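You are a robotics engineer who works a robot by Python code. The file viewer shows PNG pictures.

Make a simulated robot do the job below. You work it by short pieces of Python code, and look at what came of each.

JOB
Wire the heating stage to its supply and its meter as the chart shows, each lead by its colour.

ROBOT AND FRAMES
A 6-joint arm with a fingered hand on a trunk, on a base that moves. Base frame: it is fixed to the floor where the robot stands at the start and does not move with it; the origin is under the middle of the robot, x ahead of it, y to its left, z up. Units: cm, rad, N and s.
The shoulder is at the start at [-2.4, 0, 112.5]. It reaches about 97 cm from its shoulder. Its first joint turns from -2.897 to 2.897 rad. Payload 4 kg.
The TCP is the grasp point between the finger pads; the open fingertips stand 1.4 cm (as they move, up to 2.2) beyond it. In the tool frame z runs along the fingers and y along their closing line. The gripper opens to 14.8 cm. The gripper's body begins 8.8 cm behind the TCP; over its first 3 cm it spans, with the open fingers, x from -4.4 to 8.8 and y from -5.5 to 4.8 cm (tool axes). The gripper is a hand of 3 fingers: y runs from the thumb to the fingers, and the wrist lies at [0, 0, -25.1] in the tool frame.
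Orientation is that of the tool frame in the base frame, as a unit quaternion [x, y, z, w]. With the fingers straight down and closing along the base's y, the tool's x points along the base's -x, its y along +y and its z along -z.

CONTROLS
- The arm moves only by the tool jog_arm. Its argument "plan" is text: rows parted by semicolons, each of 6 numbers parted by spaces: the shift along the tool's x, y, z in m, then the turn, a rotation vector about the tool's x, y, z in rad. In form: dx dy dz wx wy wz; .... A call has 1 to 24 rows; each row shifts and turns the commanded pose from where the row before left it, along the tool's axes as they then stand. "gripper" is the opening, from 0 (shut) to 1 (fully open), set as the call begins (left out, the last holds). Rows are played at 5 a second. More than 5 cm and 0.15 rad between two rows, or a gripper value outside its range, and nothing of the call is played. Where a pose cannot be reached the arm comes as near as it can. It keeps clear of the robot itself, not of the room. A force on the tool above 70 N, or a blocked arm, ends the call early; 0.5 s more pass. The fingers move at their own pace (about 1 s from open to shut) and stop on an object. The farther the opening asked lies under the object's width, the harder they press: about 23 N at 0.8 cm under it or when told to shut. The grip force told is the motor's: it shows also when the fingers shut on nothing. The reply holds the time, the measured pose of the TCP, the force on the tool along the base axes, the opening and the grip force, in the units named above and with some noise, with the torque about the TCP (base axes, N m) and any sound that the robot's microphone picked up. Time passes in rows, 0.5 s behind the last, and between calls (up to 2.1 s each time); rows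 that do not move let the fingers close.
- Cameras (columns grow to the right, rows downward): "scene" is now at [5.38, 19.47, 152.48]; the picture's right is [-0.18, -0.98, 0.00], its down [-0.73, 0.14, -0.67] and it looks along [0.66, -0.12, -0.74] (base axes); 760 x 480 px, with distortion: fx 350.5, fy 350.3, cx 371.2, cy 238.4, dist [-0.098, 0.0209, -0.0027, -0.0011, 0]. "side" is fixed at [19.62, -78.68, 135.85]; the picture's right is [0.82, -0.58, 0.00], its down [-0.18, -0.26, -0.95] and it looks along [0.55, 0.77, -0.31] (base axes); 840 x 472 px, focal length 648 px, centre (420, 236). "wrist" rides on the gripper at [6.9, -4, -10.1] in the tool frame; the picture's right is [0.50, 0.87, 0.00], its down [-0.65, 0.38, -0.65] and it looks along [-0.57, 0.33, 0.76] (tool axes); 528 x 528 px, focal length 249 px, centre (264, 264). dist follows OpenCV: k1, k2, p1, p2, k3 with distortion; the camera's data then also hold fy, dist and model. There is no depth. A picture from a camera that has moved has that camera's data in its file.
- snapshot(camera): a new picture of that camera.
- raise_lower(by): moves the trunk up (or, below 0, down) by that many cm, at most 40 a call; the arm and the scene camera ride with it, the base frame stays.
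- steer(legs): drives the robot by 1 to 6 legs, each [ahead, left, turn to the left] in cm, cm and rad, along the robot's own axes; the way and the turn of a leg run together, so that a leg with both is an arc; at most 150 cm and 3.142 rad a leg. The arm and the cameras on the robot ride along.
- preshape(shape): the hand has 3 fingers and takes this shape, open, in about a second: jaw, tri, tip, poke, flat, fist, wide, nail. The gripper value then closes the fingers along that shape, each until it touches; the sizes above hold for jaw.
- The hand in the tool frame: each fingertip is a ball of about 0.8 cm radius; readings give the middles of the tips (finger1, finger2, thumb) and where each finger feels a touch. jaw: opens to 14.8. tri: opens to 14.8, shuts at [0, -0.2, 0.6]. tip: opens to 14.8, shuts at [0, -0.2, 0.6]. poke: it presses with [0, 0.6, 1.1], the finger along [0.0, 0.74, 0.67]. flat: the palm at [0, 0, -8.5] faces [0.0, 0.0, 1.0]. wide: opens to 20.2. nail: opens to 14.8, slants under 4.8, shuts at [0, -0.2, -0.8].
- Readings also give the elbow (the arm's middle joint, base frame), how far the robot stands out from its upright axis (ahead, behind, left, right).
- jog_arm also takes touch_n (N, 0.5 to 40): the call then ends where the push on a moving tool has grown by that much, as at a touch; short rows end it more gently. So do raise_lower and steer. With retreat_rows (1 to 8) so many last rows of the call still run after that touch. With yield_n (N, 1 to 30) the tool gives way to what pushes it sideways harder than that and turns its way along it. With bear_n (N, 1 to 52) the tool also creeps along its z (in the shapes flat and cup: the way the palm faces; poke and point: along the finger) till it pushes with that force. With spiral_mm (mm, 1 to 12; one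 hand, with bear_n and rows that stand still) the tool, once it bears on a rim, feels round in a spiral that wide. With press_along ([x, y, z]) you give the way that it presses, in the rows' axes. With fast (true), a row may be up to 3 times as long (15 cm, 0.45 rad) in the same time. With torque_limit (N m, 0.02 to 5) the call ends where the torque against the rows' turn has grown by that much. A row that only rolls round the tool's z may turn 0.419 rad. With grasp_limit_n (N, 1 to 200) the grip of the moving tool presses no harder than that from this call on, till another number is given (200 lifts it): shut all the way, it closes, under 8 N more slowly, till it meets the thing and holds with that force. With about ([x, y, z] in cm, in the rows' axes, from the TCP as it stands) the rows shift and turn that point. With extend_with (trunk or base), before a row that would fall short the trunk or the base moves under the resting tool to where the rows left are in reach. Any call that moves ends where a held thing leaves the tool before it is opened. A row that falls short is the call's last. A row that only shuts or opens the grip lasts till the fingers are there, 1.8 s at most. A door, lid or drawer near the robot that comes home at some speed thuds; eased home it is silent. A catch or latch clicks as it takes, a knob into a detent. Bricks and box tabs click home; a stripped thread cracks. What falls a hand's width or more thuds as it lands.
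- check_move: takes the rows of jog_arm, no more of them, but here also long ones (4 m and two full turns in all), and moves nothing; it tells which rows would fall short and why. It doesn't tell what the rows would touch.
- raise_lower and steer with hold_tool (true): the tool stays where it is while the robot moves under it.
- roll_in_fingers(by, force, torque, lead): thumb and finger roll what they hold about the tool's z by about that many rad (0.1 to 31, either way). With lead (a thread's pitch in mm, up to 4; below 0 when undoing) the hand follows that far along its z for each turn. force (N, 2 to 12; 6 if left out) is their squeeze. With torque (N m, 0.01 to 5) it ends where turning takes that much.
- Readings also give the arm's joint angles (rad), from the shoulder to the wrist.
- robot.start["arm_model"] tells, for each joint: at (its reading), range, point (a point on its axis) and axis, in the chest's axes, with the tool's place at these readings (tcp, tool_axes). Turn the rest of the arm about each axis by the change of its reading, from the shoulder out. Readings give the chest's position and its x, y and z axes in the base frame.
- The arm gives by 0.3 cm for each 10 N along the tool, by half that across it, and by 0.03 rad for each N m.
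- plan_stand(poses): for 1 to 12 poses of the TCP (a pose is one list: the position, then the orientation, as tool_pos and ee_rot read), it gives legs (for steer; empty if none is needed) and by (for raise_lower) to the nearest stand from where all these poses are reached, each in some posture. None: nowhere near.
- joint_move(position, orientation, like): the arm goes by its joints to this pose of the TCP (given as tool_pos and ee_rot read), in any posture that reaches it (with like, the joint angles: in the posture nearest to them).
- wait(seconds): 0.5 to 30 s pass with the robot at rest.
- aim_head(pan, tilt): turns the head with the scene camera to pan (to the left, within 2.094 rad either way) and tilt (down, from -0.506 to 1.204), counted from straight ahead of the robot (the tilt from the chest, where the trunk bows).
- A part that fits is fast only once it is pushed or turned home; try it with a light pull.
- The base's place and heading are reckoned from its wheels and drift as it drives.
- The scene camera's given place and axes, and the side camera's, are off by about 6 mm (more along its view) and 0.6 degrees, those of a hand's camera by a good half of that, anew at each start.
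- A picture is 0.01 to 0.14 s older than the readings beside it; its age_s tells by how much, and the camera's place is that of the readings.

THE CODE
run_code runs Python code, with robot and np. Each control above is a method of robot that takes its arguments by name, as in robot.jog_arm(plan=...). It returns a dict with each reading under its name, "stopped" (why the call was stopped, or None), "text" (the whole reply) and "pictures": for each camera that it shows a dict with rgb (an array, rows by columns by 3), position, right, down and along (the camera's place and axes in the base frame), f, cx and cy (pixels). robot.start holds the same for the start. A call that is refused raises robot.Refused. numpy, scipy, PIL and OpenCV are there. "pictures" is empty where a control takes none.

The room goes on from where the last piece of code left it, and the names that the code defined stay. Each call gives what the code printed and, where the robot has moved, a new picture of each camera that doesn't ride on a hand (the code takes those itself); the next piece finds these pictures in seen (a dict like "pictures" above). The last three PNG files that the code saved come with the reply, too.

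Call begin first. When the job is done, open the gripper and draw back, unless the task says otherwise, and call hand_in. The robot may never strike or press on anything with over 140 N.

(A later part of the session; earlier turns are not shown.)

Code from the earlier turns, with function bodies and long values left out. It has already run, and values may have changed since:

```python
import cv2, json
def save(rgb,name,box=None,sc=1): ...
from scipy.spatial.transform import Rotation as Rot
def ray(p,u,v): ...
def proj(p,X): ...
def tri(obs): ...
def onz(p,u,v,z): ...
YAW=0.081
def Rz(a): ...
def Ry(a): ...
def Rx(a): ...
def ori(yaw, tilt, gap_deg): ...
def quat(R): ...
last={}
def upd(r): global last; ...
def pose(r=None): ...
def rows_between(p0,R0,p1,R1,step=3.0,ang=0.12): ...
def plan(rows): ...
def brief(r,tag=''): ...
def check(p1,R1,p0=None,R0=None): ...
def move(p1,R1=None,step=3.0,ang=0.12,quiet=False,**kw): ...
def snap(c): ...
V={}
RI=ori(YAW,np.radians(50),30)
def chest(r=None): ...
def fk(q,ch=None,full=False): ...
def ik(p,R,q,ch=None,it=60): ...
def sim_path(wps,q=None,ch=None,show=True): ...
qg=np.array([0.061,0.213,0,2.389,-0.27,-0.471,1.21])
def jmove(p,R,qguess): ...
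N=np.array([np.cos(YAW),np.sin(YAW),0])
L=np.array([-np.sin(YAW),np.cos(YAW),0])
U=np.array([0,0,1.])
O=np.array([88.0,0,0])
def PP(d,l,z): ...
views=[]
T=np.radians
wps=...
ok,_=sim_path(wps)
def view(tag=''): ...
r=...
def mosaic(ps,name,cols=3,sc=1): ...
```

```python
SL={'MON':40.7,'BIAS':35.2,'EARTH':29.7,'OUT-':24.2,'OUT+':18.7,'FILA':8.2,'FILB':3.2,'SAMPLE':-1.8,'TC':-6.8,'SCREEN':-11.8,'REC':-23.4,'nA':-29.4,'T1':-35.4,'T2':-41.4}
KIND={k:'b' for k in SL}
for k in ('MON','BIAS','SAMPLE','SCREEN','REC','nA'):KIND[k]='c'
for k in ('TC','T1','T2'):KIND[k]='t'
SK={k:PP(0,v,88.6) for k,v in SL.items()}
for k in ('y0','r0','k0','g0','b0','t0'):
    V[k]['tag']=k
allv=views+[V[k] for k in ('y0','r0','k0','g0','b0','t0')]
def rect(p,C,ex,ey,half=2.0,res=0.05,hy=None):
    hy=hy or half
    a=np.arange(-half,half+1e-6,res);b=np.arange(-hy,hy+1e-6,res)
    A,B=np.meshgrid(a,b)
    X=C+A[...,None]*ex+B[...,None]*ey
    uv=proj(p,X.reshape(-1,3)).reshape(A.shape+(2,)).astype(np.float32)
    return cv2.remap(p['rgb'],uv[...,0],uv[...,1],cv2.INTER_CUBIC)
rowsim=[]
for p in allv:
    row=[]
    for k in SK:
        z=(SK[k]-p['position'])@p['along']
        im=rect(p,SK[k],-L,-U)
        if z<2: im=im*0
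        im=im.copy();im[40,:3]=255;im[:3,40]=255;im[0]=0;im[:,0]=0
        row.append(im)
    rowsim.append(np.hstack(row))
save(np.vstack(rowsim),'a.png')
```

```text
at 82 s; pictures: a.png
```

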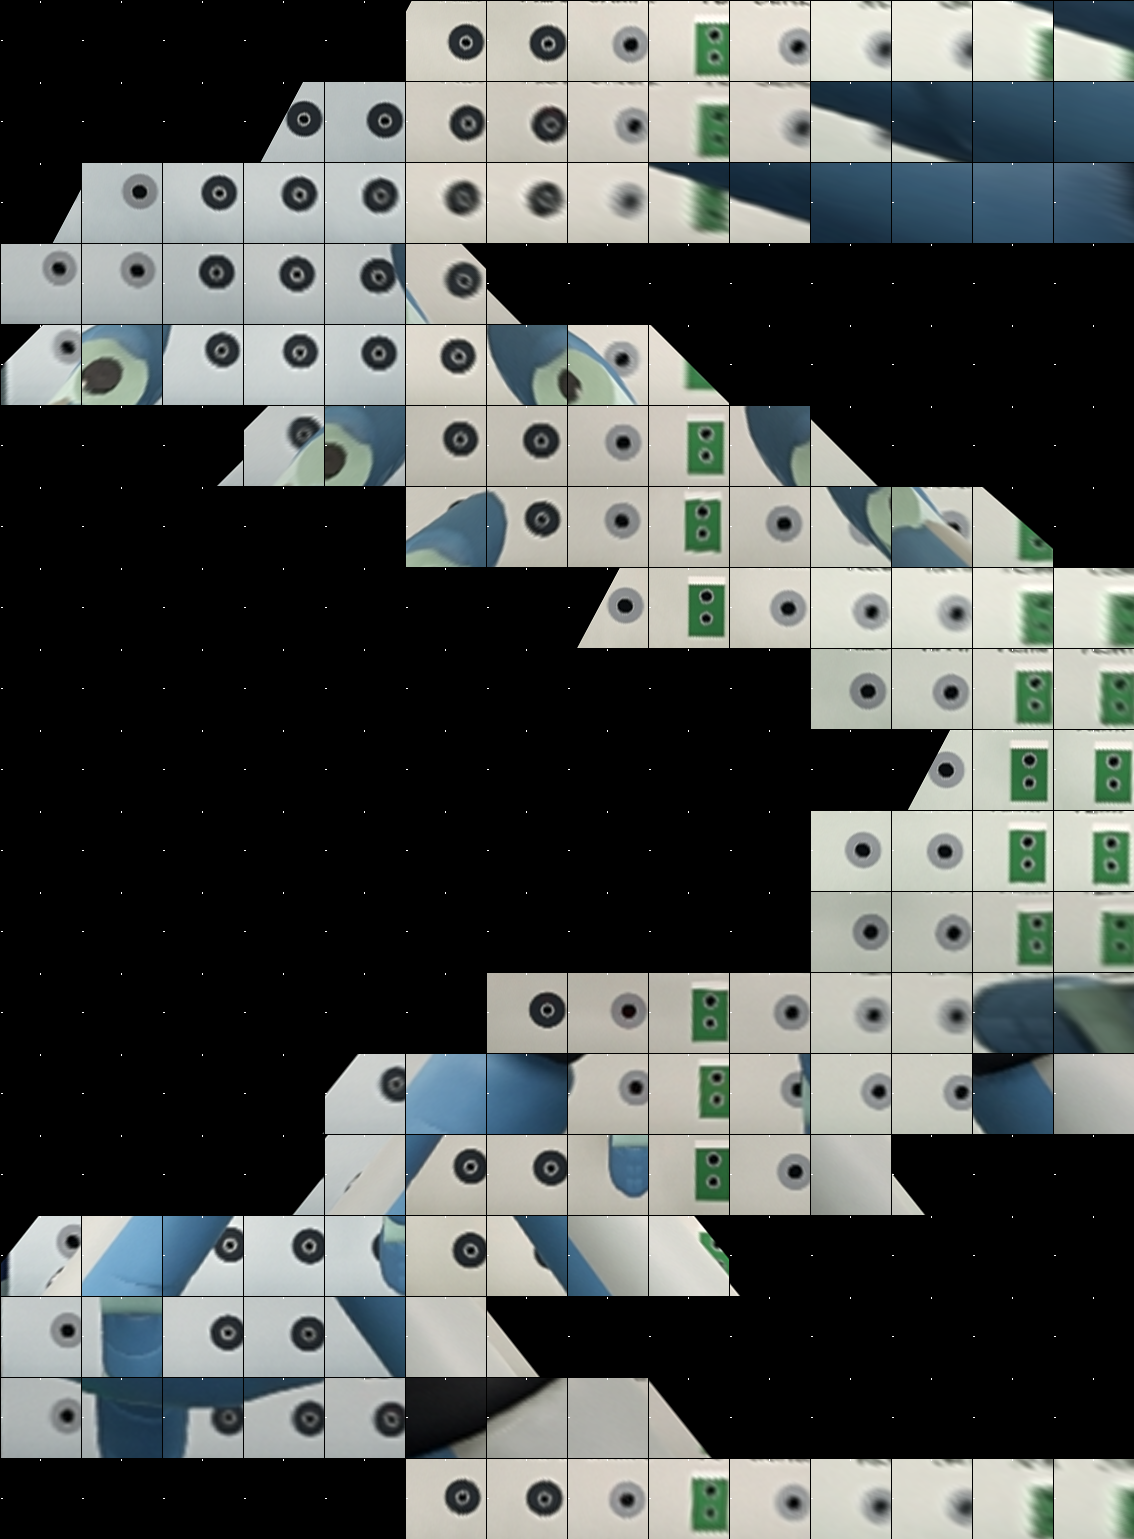

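```python
from scipy.optimize import least_squares
def templ(kind,res=0.05):
    a=np.arange(-1.7,1.7+1e-6,res/4+1e-12);n=int(round(3.4/res))+1
    a=(np.arange(n*4)-(n*4-1)/2)*res/4
    A,B=np.meshgrid(a,a);r=np.hypot(A,B)
    t=np.full(A.shape,200.)
    if kind=='b': t[r<0.9]=45;t[r<0.33]=130;t[r<0.22]=15
    if kind=='c': t[r<0.9]=140;t[r<0.38]=10
    if kind=='t':
        t[(abs(A)<0.9)&(abs(B)<1.35)]=70
        for sy in(-.55,.55):
            rr=np.hypot(A,B-sy);t[rr<0.35]=130;t[rr<0.24]=10
    t=cv2.resize(t.astype(np.float32),(n,n),interpolation=cv2.INTER_AREA)
    t=cv2.GaussianBlur(t,(0,0),1.5)
    if kind!='t': t=t[10:-10,10:-10]
    else: t=t[:,10:-10]
    return t
TM={k:templ(k) for k in 'bct'}
def find_sock(p,k,C,half=3.2):
    if (C-p['position'])@p['along']<2: return None
    im=rect(p,C,-L,-U,half).astype(np.float32).mean(2)
    t=TM[KIND[k]]
    m=cv2.matchTemplate(im,t,cv2.TM_CCOEFF_NORMED)
    j,i=np.unravel_index(m.argmax(),m.shape)
    if not(0<i<m.shape[1]-1 and 0<j<m.shape[0]-1): return None
    di=(m[j,i-1]-m[j,i+1])/(2*(m[j,i-1]-2*m[j,i]+m[j,i+1]));dj=(m[j-1,i]-m[j+1,i])/(2*(m[j-1,i]-2*m[j,i]+m[j+1,i]))
    a=(i+di+(t.shape[1]-1)/2)*0.05-half;b=(j+dj+(t.shape[0]-1)/2)*0.05-half
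    X=C-L*a-U*b
    return proj(p,X),float(m[j,i]),X
obs=[]
for vi,p in enumerate(allv):
    for k in SK:
        f=find_sock(p,k,SK[k]-L*1.0)
        if f and f[1]>0.88 and np.linalg.norm(SK[k]-p['position'])<36: obs.append((vi,k,f[0],f[1]))
print(len(obs),{k:sum(o[1]==k for o in obs) for k in SK})
def corr(p,c):
    M=np.array([p['right'],p['down'],p['along']]).T
    u,_,vt=np.linalg.svd(M);M=u@vt
    M2=M@Rot.from_rotvec(c[3:6]).as_matrix()
    q=dict(p);q['position']=p['position']+M@c[:3];q['right'],q['down'],q['along']=M2.T
    return q
keys=list(SK)
def resid(x,w=1):
    c=x[:6];S=x[6:6+42].reshape(-1,3);dv=x[48:].reshape(-1,6)
    cams=[corr(p,c+dv[i]) for i,p in enumerate(allv)]
    e=[proj(cams[vi],S[keys.index(k)])-uv for vi,k,uv,_ in obs]
    return np.r_[np.ravel(e)/0.25,(dv[:,:3]/0.04).ravel(),(dv[:,3:]/0.002).ravel(),c[:3]/0.5,c[3:]/0.01]
x0=np.r_[np.zeros(6),np.array([SK[k]-L for k in keys]).ravel(),np.zeros(6*len(allv))]
sol=least_squares(resid,x0,loss='soft_l1')
x=sol.x;CC=x[:6].copy();print('cam corr',CC)
e=resid(x)[:2*len(obs)]*0.25;print('rms px',e.std(),np.abs(e).max())
S=x[6:48].reshape(-1,3)
for k,X in zip(keys,S): print(k,X,'d,l',(O-X)@N,(X-O)@L)
print(x[48:].reshape(-1,6))
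```

```text
69 {'MON': 4, 'BIAS': 2, 'EARTH': 4, 'OUT-': 5, 'OUT+': 3, 'FILA': 8, 'FILB': 8, 'SAMPLE': 7, 'TC': 8, 'SCREEN': 5, 'REC': 4, 'nA': 4, 'T1': 4, 'T2': 3}
cam corr [ 0.318  0.022 -0.238 -0.002 -0.001 -0.006]
rms px 1.1887631432066528 10.516316567571153
MON [84.935 39.598 89.111] d,l -0.14918337189835304 39.716307020056846
BIAS [85.348 34.121 89.112] d,l -0.11721565699396536 34.22328608276439
EARTH [85.778 28.635 89.088] d,l -0.10210265294620648 28.721117401885834
OUT- [86.18  23.153 89.082] d,l -0.05982322593028376 23.22471583916966
OUT+ [86.588 17.661 89.061] d,l -0.02201441714133274 17.717103690858664
FILA [87.33   7.235 89.075] d,l 0.08268761741199877 7.26521276551864
FILB [87.701  2.243 89.059] d,l 0.11617975309459369 2.2594508865073193
SAMPLE [88.091 -2.743 89.029] d,l 0.1312933757637306 -2.7416851734883507
TC [88.501 -7.743 88.819] d,l 0.12739389481447738 -7.758552451724649
SCREEN [ 88.861 -12.719  89.007] d,l 0.17105162379806607 -12.746560796945442
REC [ 89.706 -24.148  89.006] d,l 0.25363691519619924 -24.206391461201733
nA [ 90.174 -30.134  88.984] d,l 0.27101964853377813 -30.211316645130342
T1 [ 90.717 -36.143  88.731] d,l 0.21591925545672452 -36.24392984242546
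T2 [ 91.242 -42.222  88.666] d,l 0.18531037489029176 -42.346049343531206
[[ 0.021 -0.032 -0.076  0.004  0.001  0.001]
 [ 0.011 -0.03  -0.068  0.001  0.001  0.   ]
 [-0.066  0.027  0.008 -0.003 -0.002 -0.001]
 [ 0.003 -0.007  0.017  0.     0.    -0.   ]
 [ 0.011  0.038 -0.027 -0.001 -0.001  0.001]
 [-0.014 -0.025  0.021  0.001 -0.001 -0.001]
 [ 0.007  0.008 -0.012 -0.     0.    -0.   ]
 [-0.003  0.026  0.005 -0.001  0.001 -0.001]
 [-0.008 -0.001 -0.006  0.    -0.    -0.   ]
 [-0.031  0.019  0.011 -0.001 -0.001 -0.001]
 [ 0.007  0.007  0.004 -0.001  0.     0.   ]
 [ 0.012 -0.017 -0.     0.002  0.002 -0.   ]
 [ 0.016  0.    -0.007  0.     0.001  0.001]
 [-0.     0.    -0.     0.    -0.     0.   ]
 [-0.015 -0.013  0.017  0.001 -0.001  0.   ]
 [-0.004 -0.007  0.055  0.001 -0.001 -0.   ]
 [-0.003  0.016 -0.017 -0.003 -0.     0.   ]
 [-0.    -0.    -0.     0.     0.     0.   ]
 [ 0.025 -0.006  0.027  0.     0.002  0.   ]]
at 82 s; pictures: none, as the robot has not moved
```

```python
e=resid(x)[:2*len(obs)].reshape(-1,2)*0.25
for o,ee in zip(obs,e):
    if np.linalg.norm(ee)>0.6: print(o[0],o[1],ee,o[3])
obs=[o for o,ee in zip(obs,e) if np.linalg.norm(ee)<1.0]
sol=least_squares(resid,x,loss='soft_l1');x=sol.x;CC=x[:6].copy();print('cam corr',CC)
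e=resid(x)[:2*len(obs)]*0.25;print('rms px',e.std(),np.abs(e).max())
S=x[6:48].reshape(-1,3)
for k,X in zip(keys,S): print(k,X,'d,l %.3f %.3f'%((O-X)@N,(X-O)@L))
dv=x[48:].reshape(-1,6)
ims=[]
for vi,k in [(7,'TC'),(9,'T1'),(9,'T2'),(5,'TC'),(7,'SAMPLE'),(1,'OUT-'),(2,'BIAS'),(0,'FILA')]:
    im=rect(corr(allv[vi],CC+dv[vi]),S[keys.index(k)],-L,-U,2.0,0.01).copy()
    im[200,::4]=255;im[::4,200]=255
    ims.append(im)
mosaic(ims,'a.png',4)
```

```text
4 FILB [-10.516  -9.282] 0.9035309553146362
cam corr [ 0.314  0.024 -0.245 -0.002 -0.001 -0.006]
rms px 0.07102575266559723 0.2850841821472727
MON [84.934 39.598 89.118] d,l -0.148 39.716
BIAS [85.348 34.121 89.115] d,l -0.117 34.224
EARTH [85.775 28.634 89.093] d,l -0.099 28.721
OUT- [86.177 23.152 89.087] d,l -0.056 23.224
OUT+ [86.583 17.659 89.066] d,l -0.017 17.716
FILA [87.324  7.238 89.084] d,l 0.088 7.269
FILB [87.73   2.251 89.04 ] d,l 0.087 2.265
SAMPLE [88.09  -2.743 89.033] d,l 0.133 -2.741
TC [88.511 -7.745 88.814] d,l 0.118 -7.761
SCREEN [ 88.87  -12.724  89.003] d,l 0.163 -12.752
REC [ 89.7   -24.146  89.015] d,l 0.260 -24.204
nA [ 90.167 -30.131  88.994] d,l 0.278 -30.208
T1 [ 90.71  -36.139  88.741] d,l 0.223 -36.240
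T2 [ 91.234 -42.217  88.676] d,l 0.193 -42.340
at 82 s; pictures: a.png
```

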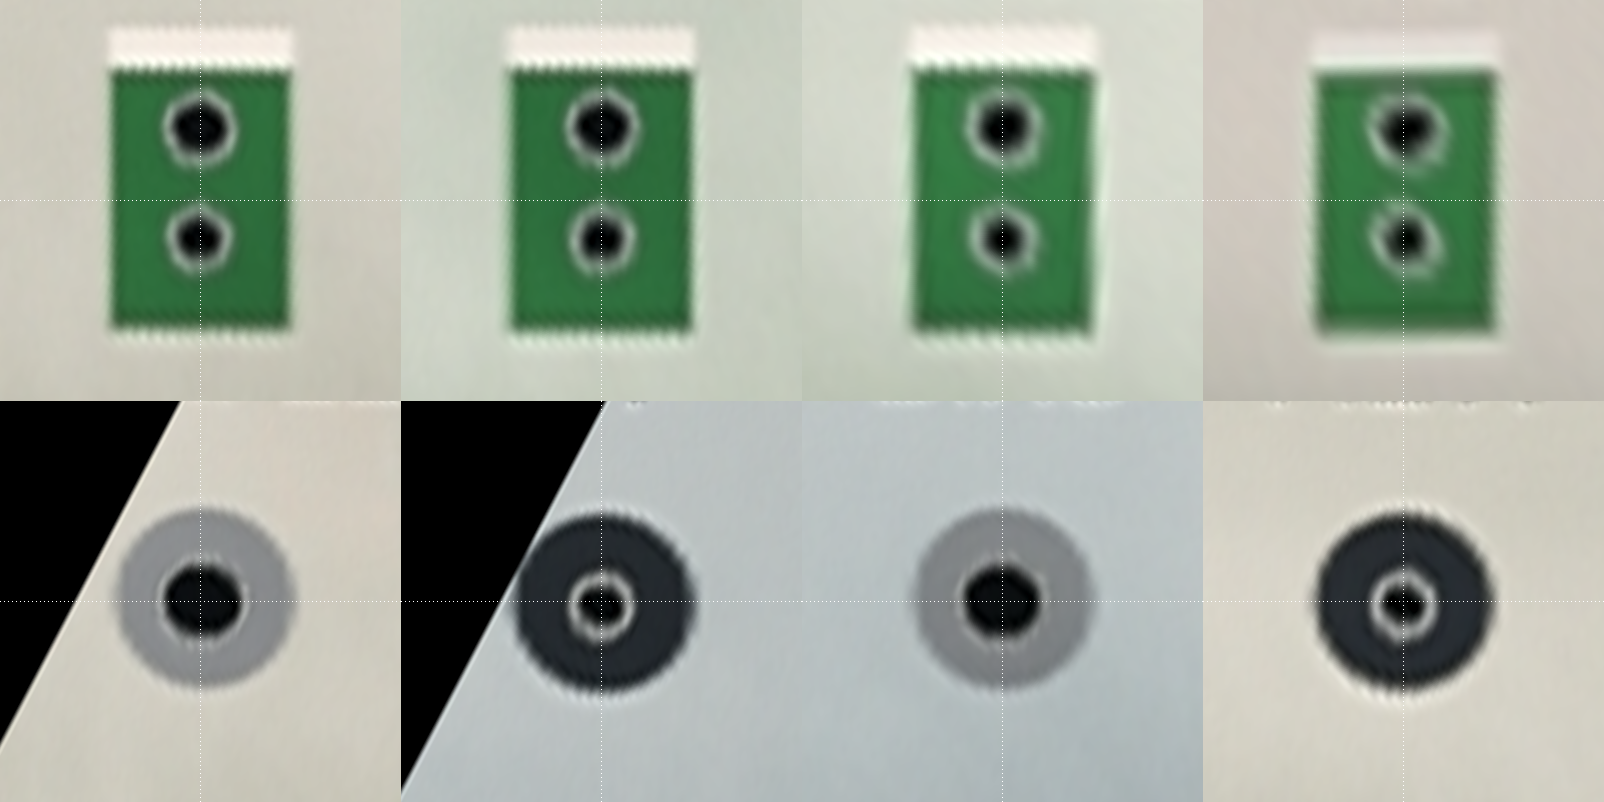

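```python
SK={k:S[i].copy() for i,k in enumerate(keys)}
rk=[k for k in keys if KIND[k]!='t']
A=np.array([SK[k] for k in rk])
cf=np.polyfit(A[:,1],A[:,0],1);cz=np.polyfit(A[:,1],A[:,2],1);print(cf,cz,A[:,0]-np.polyval(cf,A[:,1]))
YAW=-np.arctan(cf[0]);N=np.array([np.cos(YAW),np.sin(YAW),0]);L=np.array([-np.sin(YAW),np.cos(YAW),0]);O=np.array([cf[1],0,0])
for k in ('TC','T1','T2'):
    SK[k][2]=np.polyval(cz,SK[k][1]);SK[k][0]=np.polyval(cf,SK[k][1])
SK['T2'][1]=-42.13;SK['T1'][1]=-36.12
print(YAW,SK['TC'],SK['T2'])
def cam(p): return corr(p,CC)
def topview(p,cx,cy,z,half=4,res=0.02,grid=1.0,hy=None):
    # picture: up = +x, right = -y
    hy=hy or half
    im=rect(p,np.array([cx,cy,z]),np.array([0,-1.,0]),np.array([-1.,0,0]),half,res,hy).copy()
    for g in np.arange(np.ceil((cy-half)/grid)*grid,cy+half,grid):
        i=int(round((cy+half-g)/res));im[::6,min(i,im.shape[1]-1)]=255;cv2.putText(im,'%g'%g,(i+2,12),0,0.4,(255,255,0))
    for g in np.arange(np.ceil((cx-hy)/grid)*grid,cx+hy,grid):
        j=int(round((cx+hy-g)/res));im[min(j,im.shape[0]-1),::6]=255;cv2.putText(im,'%g'%g,(2,j-2),0,0.4,(255,255,0))
    return im
ZT=85.05
ims=[topview(cam(V['r0']),80,-4.5,ZT+.55,5),topview(cam(V['k0']),77.5,15,ZT+.55,5),topview(cam(V['y0']),61.5,-17,ZT+.75,5),topview(cam(V['g0']),64,38,ZT+1.4,5),topview(cam(V['b0']),48.5,34,ZT+.75,5),topview(cam(views[0]),80,-4.5,ZT+.55,5)]
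mosaic(ims,'a.png',3)
save(V['g0']['rgb'],'b.png',(280,150,380,260),9)
```

```text
[-0.075 87.9  ] [ 0.002 89.045] [-0.004  0.     0.017  0.009  0.005 -0.034 -0.001 -0.016  0.018 -0.007  0.013]
0.07467759027940579 [88.48  -7.745 89.031] [ 91.059 -42.13   88.969]
at 82 s; pictures: a.png, b.png
```

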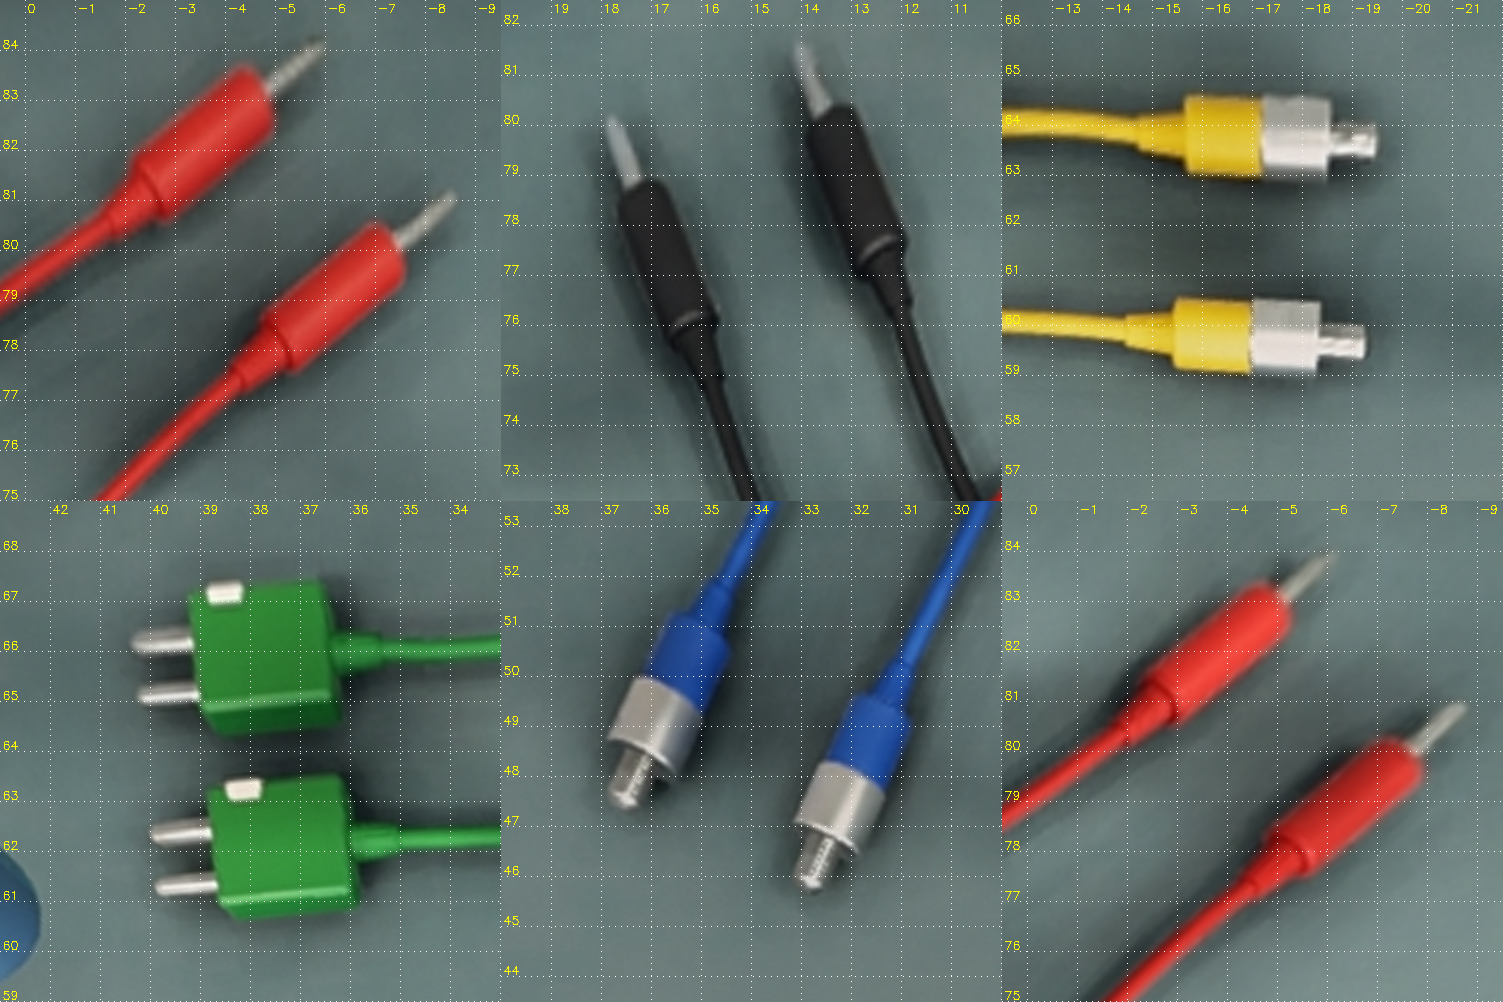

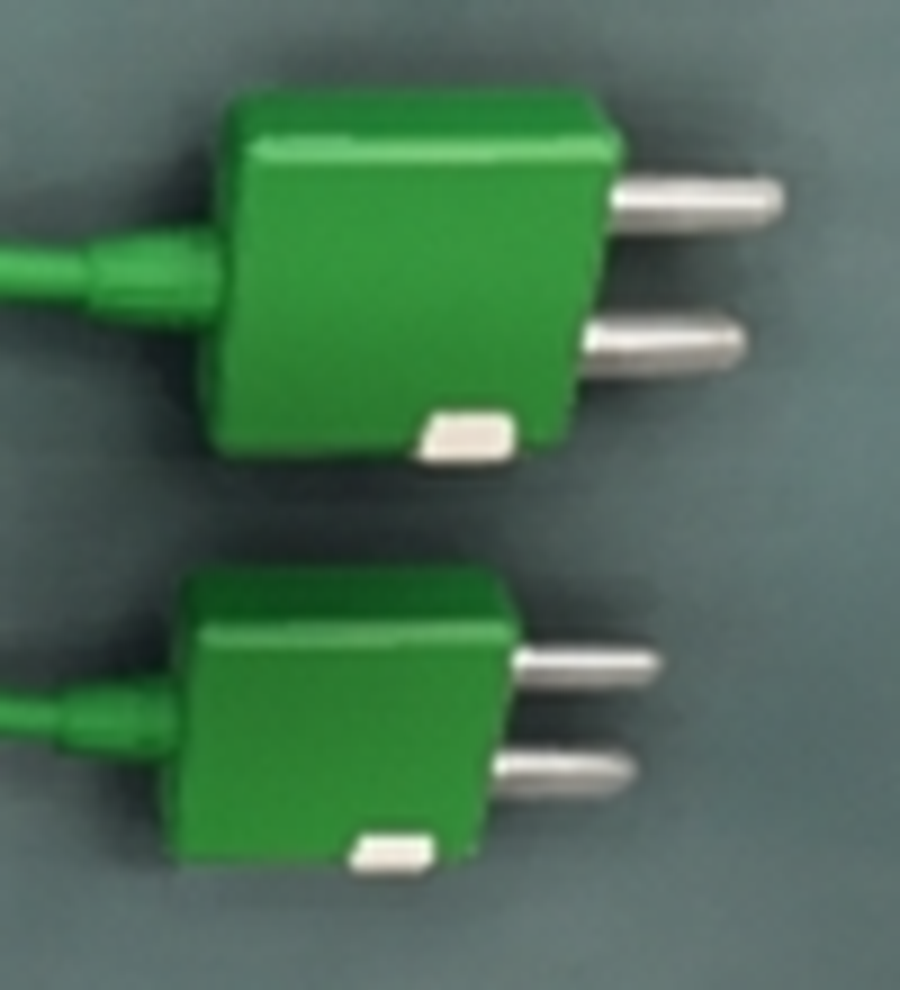

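```python
def fine(p1,R1=None,tol=0.06,n=3,**kw):
    for i in range(n):
        p,R=pose();Rr=R if R1 is None else R1
        if np.linalg.norm(p-p1)<tol and np.linalg.norm(Rot.from_matrix(R.T@Rr).as_rotvec())<0.005: break
        r=move(p1,Rr,quiet=True,**kw)
        if r['stopped']:break
def go(p1,R1=None,step=2.5,ang=0.1,**kw):
    r=move(p1,R1,step,ang,quiet=True,**kw)
    if not r['stopped']: fine(np.array(p1,float),R1)
    brief(last,'go')
def tipsW(r=None):
    r=r or last;p,R=pose(r);return p+np.array(r['fingertips'])@R.T
def touch(d,dist,n=3,step=0.25,**kw):
    p,R=pose();d=np.array(d,float)
    rows=rows_between(p,R,p+d*dist,R,step)
    for i in range(0,len(rows),24):
        r=upd(robot.jog_arm(plan=plan(rows[i:i+24]),touch_n=n,**kw))
        if r['stopped']:break
    brief(r,'touch');return r
R50=ori(YAW,T(50),30)
print(sim_path([([78,-25,92],R50),([78,-25,87],R50)]))
move([78,-25,93],R50,gripper=0.2)
go([78,-25,88.3],R50)
r=touch(-U,3)
print(r['text']);print(tipsW())
r=upd(robot.wait(seconds=1));print(r['text']);print(tipsW())
save(snap('side')['rgb'],'a.png',(300,220,640,472),4)
```

```text
-> [ 78. -25.  92.] q [ 0.566  0.663  1.862 -1.116 -0.591  1.699] min|j6| 0.59 margin 0.27 jump 0.11 e 0.0000
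  -> [ 78. -25.  87.] q [ 0.559  0.774  1.836 -1.    -0.629  1.565] min|j6| 0.60 margin 0.71 jump 0.04 e 0.0000
(True, array([ 0.559,  0.774,  0.   ,  1.836, -1.   , -0.629,  1.565]))
err 0.16/0.009 p [77.88, -25.0, 93.1] F [0.7, -0.4, 0.5] op 3.51 ff 9.2  
go p [78.26, -24.99, 88.29] F [-0.7, 0.5, -0.5] op 2.97 ff 0.0  
touch p [78.22, -24.92, 87.16] F [0.0, -0.8, 1.6] op 2.97 ff 0.1 STOP:stopped in row 7: the force on the tool changed by as much as was asked; the commanded pose now lies on the row's line, as far along as the tool got {'touch': [None, None, [-0.48, -2.41, 1.55]], 'stopped in row 7': "the force on the tool changed by as much as was asked; the commanded pose now lies on the row's line, as far along as the tool got"}
t: 88.5
tool_pos: [78.22, -24.92, 87.16]
ee_rot: [0.865, 0.268, 0.414, 0.095]
force: [0.0, -0.8, 1.6]
wrist_torque: [0.04, 0.01, -0.01]
opening: 2.97
finger_force: 0.1
shape: jaw
fingertips: [[1.99, 1.09, 0.51], [-2.04, 1.18, 0.57], [-0.04, -2.17, 0.65]]
touch: [-, -, [-0.48, -2.41, 1.55]]
joint angles: [0.559, 0.775, 0.0, 1.834, -0.998, -0.632, 1.56]
elbow: [44.78, -15.34, 133.23]
joints allow a turn about the tool's z of: [1.396, -4.538]
trunk travel left (down, up): [-27.5, 4.2]
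robot x, y, heading: [20.08, -0.11, 0.0]
stands out: [61.1, 27.8, 35.1, 32.1]
chest position: [14.6, -0.07, 112.83]
chest axes: [[0.9912, 0.0001, -0.1325], [-0.0001, 1.0, 0.0], [0.1325, 0.0, 0.9912]]
head pan, tilt: [-0.251, 0.85]
stopped in row 7: the force on the tool changed by as much as was asked; the commanded pose now lies on the row's line, as far along as the tool got
[[ 80.053 -24.726  88.578]
 [ 78.063 -26.982  85.895]
 [ 77.863 -23.085  85.88 ]]
t: 89.5
tool_pos: [78.01, -24.85, 87.2]
ee_rot: [0.865, 0.268, 0.414, 0.095]
force: [0.5, -0.8, 1.8]
mean force: [0.41, -0.22, 1.27]
wrist_torque: [0.05, -0.02, 0.0]
opening: 3.06
finger_force: 0.1
shape: jaw
fingertips: [[1.99, 1.09, 0.51], [-2.04, 1.18, 0.57], [0.04, -2.25, 0.59]]
touch: [-, -, [-0.55, -2.55, 1.48]]
joint angles: [0.56, 0.773, 0.0, 1.838, -0.997, -0.634, 1.557]
elbow: [45.25, -15.25, 133.22]
trunk travel left (down, up): [-27.5, 4.2]
robot x, y, heading: [20.08, -0.1, 0.0]
stands out: [61.0, 27.8, 35.1, 32.1]
chest position: [14.6, -0.07, 112.83]
chest axes: [[0.9912, 0.0001, -0.1325], [-0.0001, 1.0, 0.0], [0.1325, 0.0, 0.9912]]
head pan, tilt: [-0.251, 0.85]
[[ 79.843 -24.656  88.618]
 [ 77.853 -26.912  85.935]
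 [ 77.617 -22.908  85.981]]
at 89 s; pictures: scene, side, a.png
```

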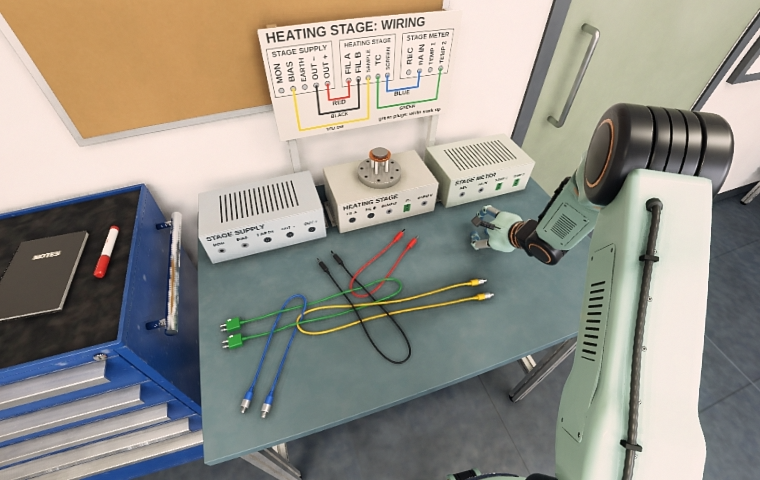

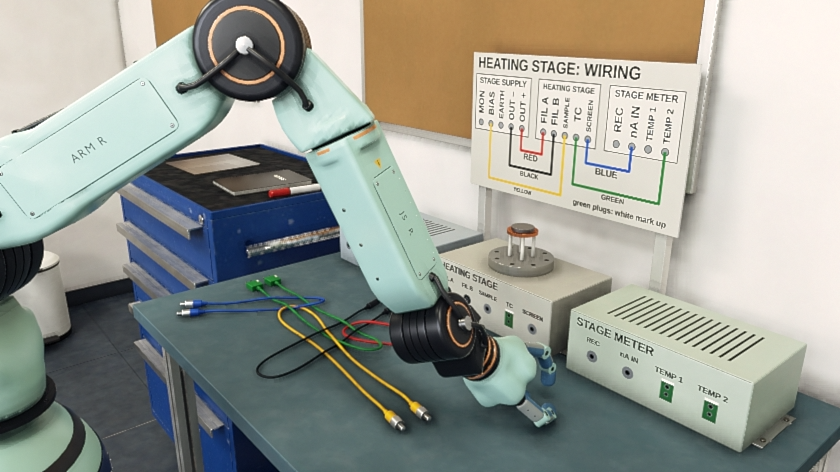

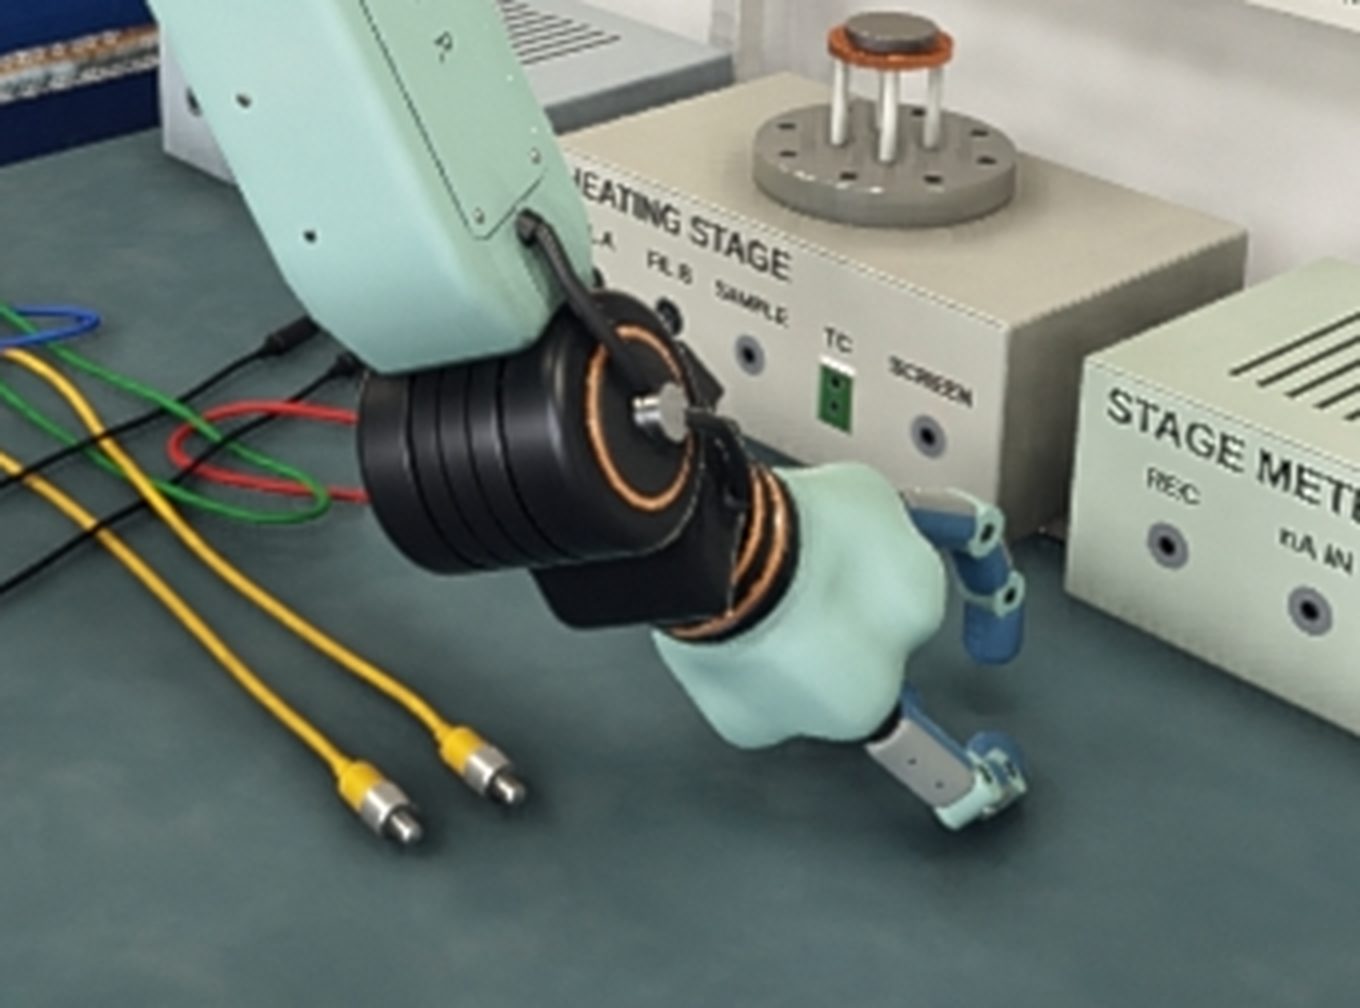

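```python
p,R=pose();print('touch world',p+R@np.array(last['touch'][2]))
move([78,-25,89.5],R50)
def stepw(d,w=None,**kw):
    p,R=pose()
    row=list(R.T@np.array(d,float)/100)+(list(R.T@np.array(w,float)) if w is not None else [0,0,0])
    return upd(robot.jog_arm(plan=plan([row]),**kw))
for i in range(3):
    r=upd(robot.wait(seconds=0.5));print('wait',r['tool_pos'],r['ee_rot'])
for d in [[0,0,0],[0.1,0,0],[0.1,0,0],[0.1,0,0],[-0.1,0,0],[-0.1,0,0],[-0.1,0,0],[0,0.1,0],[0,0.1,0],[0,0.1,0],[0,-0.1,0],[0,-0.1,0],[0,-0.1,0],[0,0,0.1],[0,0,0.1],[0,0,-0.1],[0,0,-0.1],[0,0,0],[0,0,0]]:
    r=stepw(d);a=r['tool_pos'];r=upd(robot.wait(seconds=0.5));print(d,a,r['tool_pos'],r['ee_rot'])
```

```text
touch world [ 77.881 -22.925  84.904]
err 0.18/0.005 p [78.07, -24.95, 89.34] F [-0.6, -0.3, 0.2] op 2.97 ff 0.0  
wait [78.1, -24.95, 89.34] [0.867, 0.268, 0.41, 0.094]
wait [78.1, -24.95, 89.34] [0.867, 0.268, 0.41, 0.094]
wait [78.1, -24.95, 89.34] [0.867, 0.268, 0.41, 0.094]
[0, 0, 0] [78.1, -24.95, 89.34] [78.1, -24.95, 89.34] [0.867, 0.268, 0.41, 0.094]
[0.1, 0, 0] [78.12, -24.99, 89.45] [78.12, -24.99, 89.46] [0.867, 0.268, 0.41, 0.094]
[0.1, 0, 0] [78.16, -24.98, 89.52] [78.15, -24.99, 89.52] [0.867, 0.268, 0.41, 0.094]
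[0.1, 0, 0] [78.34, -25.16, 89.36] [78.34, -25.16, 89.35] [0.867, 0.268, 0.41, 0.094]
[-0.1, 0, 0] [78.33, -24.99, 89.48] [78.34, -25.0, 89.49] [0.867, 0.268, 0.41, 0.094]
[-0.1, 0, 0] [78.1, -24.93, 89.4] [78.11, -24.93, 89.41] [0.867, 0.268, 0.41, 0.094]
[-0.1, 0, 0] [78.17, -25.11, 89.49] [78.17, -25.11, 89.49] [0.867, 0.268, 0.41, 0.094]
[0, 0.1, 0] [78.02, -25.0, 89.38] [78.02, -24.99, 89.38] [0.867, 0.268, 0.41, 0.094]
[0, 0.1, 0] [78.07, -25.02, 89.56] [78.06, -25.03, 89.55] [0.867, 0.268, 0.41, 0.094]
[0, 0.1, 0] [77.98, -24.75, 89.54] [77.97, -24.75, 89.54] [0.867, 0.268, 0.41, 0.094]
[0, -0.1, 0] [78.1, -24.89, 89.55] [78.1, -24.89, 89.54] [0.867, 0.268, 0.41, 0.094]
[0, -0.1, 0] [78.06, -25.17, 89.5] [78.06, -25.17, 89.5] [0.867, 0.268, 0.41, 0.094]
[0, -0.1, 0] [78.06, -25.17, 89.51] [78.06, -25.16, 89.51] [0.867, 0.268, 0.41, 0.094]
[0, 0, 0.1] [78.05, -25.1, 89.71] [78.01, -25.1, 89.66] [0.867, 0.268, 0.41, 0.094]
[0, 0, 0.1] [78.13, -25.03, 89.69] [78.12, -25.03, 89.67] [0.867, 0.268, 0.41, 0.094]
[0, 0, -0.1] [77.98, -25.09, 89.5] [77.98, -25.09, 89.52] [0.867, 0.268, 0.41, 0.094]
[0, 0, -0.1] [78.18, -25.07, 89.4] [78.18, -25.07, 89.41] [0.867, 0.268, 0.41, 0.094]
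[0, 0, 0] [78.18, -25.07, 89.41] [78.18, -25.07, 89.41] [0.867, 0.268, 0.41, 0.094]
[0, 0, 0] [78.18, -25.07, 89.41] [78.18, -25.07, 89.41] [0.867, 0.268, 0.41, 0.094]
at 109 s; pictures: scene, side
```

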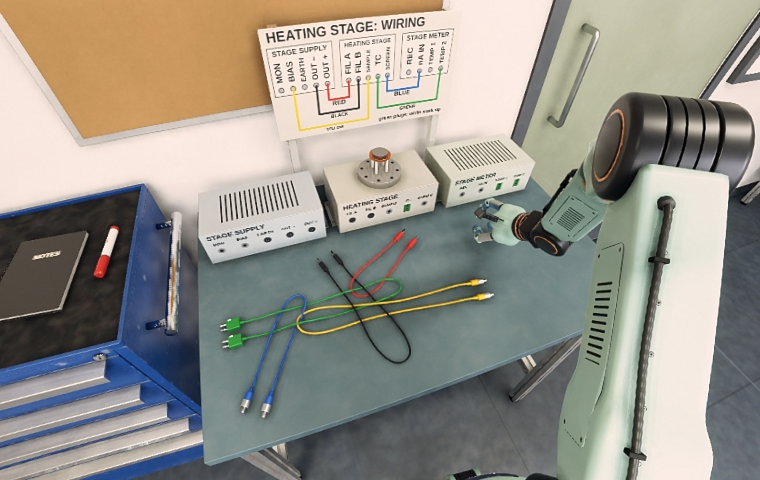

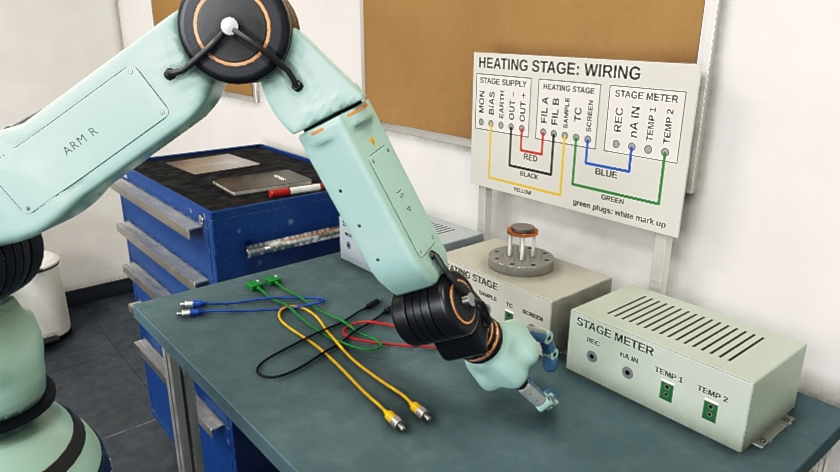

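```python
ZT=84.9
CMD={'p':None,'R':None,'n':0}
def sync():
    p,R=pose();CMD.update(p=p,R=R,n=1)
def run_rows(rows,**kw):
    # plays rows, keeps an estimate of the commanded pose
    r=None
    for i in range(0,len(rows),24):
        part=rows[i:i+24]
        r=upd(robot.jog_arm(plan=plan(part),**kw))
        p,R=CMD['p'].copy(),CMD['R'].copy()
        for row in part:
            p=p+R@np.array(row[:3])*100;R=R@Rot.from_rotvec(row[3:]).as_matrix()
        pm,Rm=pose()
        if r['stopped'] or 'bear_n' in kw or 'yield_n' in kw or np.linalg.norm(pm-p)>0.8: sync()
        elif np.linalg.norm(r['force'])>2.5: CMD.update(p=p,R=R)
        else:
            n=min(CMD['n']+1,5);k=1/n
            CMD.update(p=p+k*(pm-p),R=R@Rot.from_rotvec(k*Rot.from_matrix(R.T@Rm).as_rotvec()).as_matrix(),n=n)
        if r['stopped']: break
    return r
def move(p1,R1=None,step=2.5,ang=0.1,quiet=False,**kw):
    p1=np.array(p1,float)
    if R1 is None:R1=CMD['R']
    r=run_rows(rows_between(CMD['p'],CMD['R'],p1,R1,step,ang),**kw)
    p,R=pose()
    if not quiet or r['stopped']: brief(r,'err %.2f/%.3f'%(np.linalg.norm(p-p1),np.linalg.norm(Rot.from_matrix(R.T@R1).as_rotvec())))
    return r
def fine(p1,R1=None,tol=0.07,n=8,mask=np.eye(3),**kw):
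    p1=np.array(p1,float)
    for i in range(n):
        p,R=pose()
        if np.linalg.norm(mask@(p-p1))<tol: break
        r=move(p1+np.random.randn(3)*0.01,R1,quiet=True,**kw)
        if r['stopped']:break
    print('fine',i,pose()[0]-p1)
def touch(d,dist,n=3,step=0.25,**kw):
    r=run_rows(rows_between(CMD['p'],CMD['R'],CMD['p']+np.array(d,float)*dist,CMD['R'],step),touch_n=n,**kw)
    brief(r,'touch');return r
def grip(g,**kw):
    r=run_rows([[0]*6],gripper=g,**kw);brief(r,'grip');print('   tips',r['fingertips']);return r
def jmove(p,R,qguess):
    q,e=ik(np.array(p,float),R,qguess)
    print('like',q,e)
    r=upd(robot.joint_move(position=[float(x) for x in p],orientation=quat(R),like=[float(x) for x in q]))
    sync();brief(r);print(r['joint angles']);return r
sync()
Rv=ori(YAW,T(50),-25)
wps=[([78,-25,96],R50),([75,0,96],Rv),([74,8,95],Rv),([73,15,95],Rv),([73,25,95],Rv)]
print(sim_path(wps))
cv=[]
for i,(P,Rr) in enumerate(wps):
    move(P,Rr,gripper=1)
    if i>0: cv.append(view('x'))
ims=[topview(cam(cv[1]),68,8,ZT+.3,10,0.025,2),topview(cam(cv[3]),67,24,ZT+.3,10,0.025,2)]
mosaic(ims,'a.png',2);mosaic(cv,'b.png',2,1.5)
```

```text
-> [ 78. -25.  96.] q [ 0.572  0.578  1.869 -1.232 -0.564  1.832] min|j6| 0.56 margin 0.70 jump 0.04 e 0.0000
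  -> [75.  0. 96.] q [ 0.036  0.394  2.241 -0.182 -0.503  2.1  ] min|j6| 0.50 margin 0.33 jump 0.07 e 0.0000
  -> [74.  8. 95.] q [-0.177  0.416  2.254  0.18  -0.539  1.899] min|j6| 0.51 margin 0.31 jump 0.06 e 0.0000
  -> [73. 15. 95.] q [-0.361  0.435  2.225  0.481 -0.556  1.739] min|j6| 0.54 margin 0.31 jump 0.06 e 0.0000
  -> [73. 25. 95.] q [-0.579  0.511  2.072  0.882 -0.565  1.49 ] min|j6| 0.56 margin 0.36 jump 0.06 e 0.0000
(True, array([-0.579,  0.511,  0.   ,  2.072,  0.882, -0.565,  1.49 ]))
err 0.28/0.007 p [77.85, -25.18, 96.15] F [0.0, 0.5, 0.4] op 14.34 ff 0.0  
err 0.27/0.007 p [74.77, -0.09, 95.88] F [0.2, 0.7, -0.2] op 14.8 ff 0.2  
err 0.22/0.003 p [74.08, 8.2, 95.06] F [0.2, -0.3, 0.4] op 14.8 ff 0.0  
err 0.12/0.007 p [73.04, 15.09, 94.93] F [0.9, 0.4, 1.0] op 14.8 ff 0.1  
err 0.13/0.004 p [73.08, 25.08, 95.07] F [0.3, -0.3, 1.4] op 14.8 ff 0.1
at 119 s; pictures: scene, side, a.png, b.png
```

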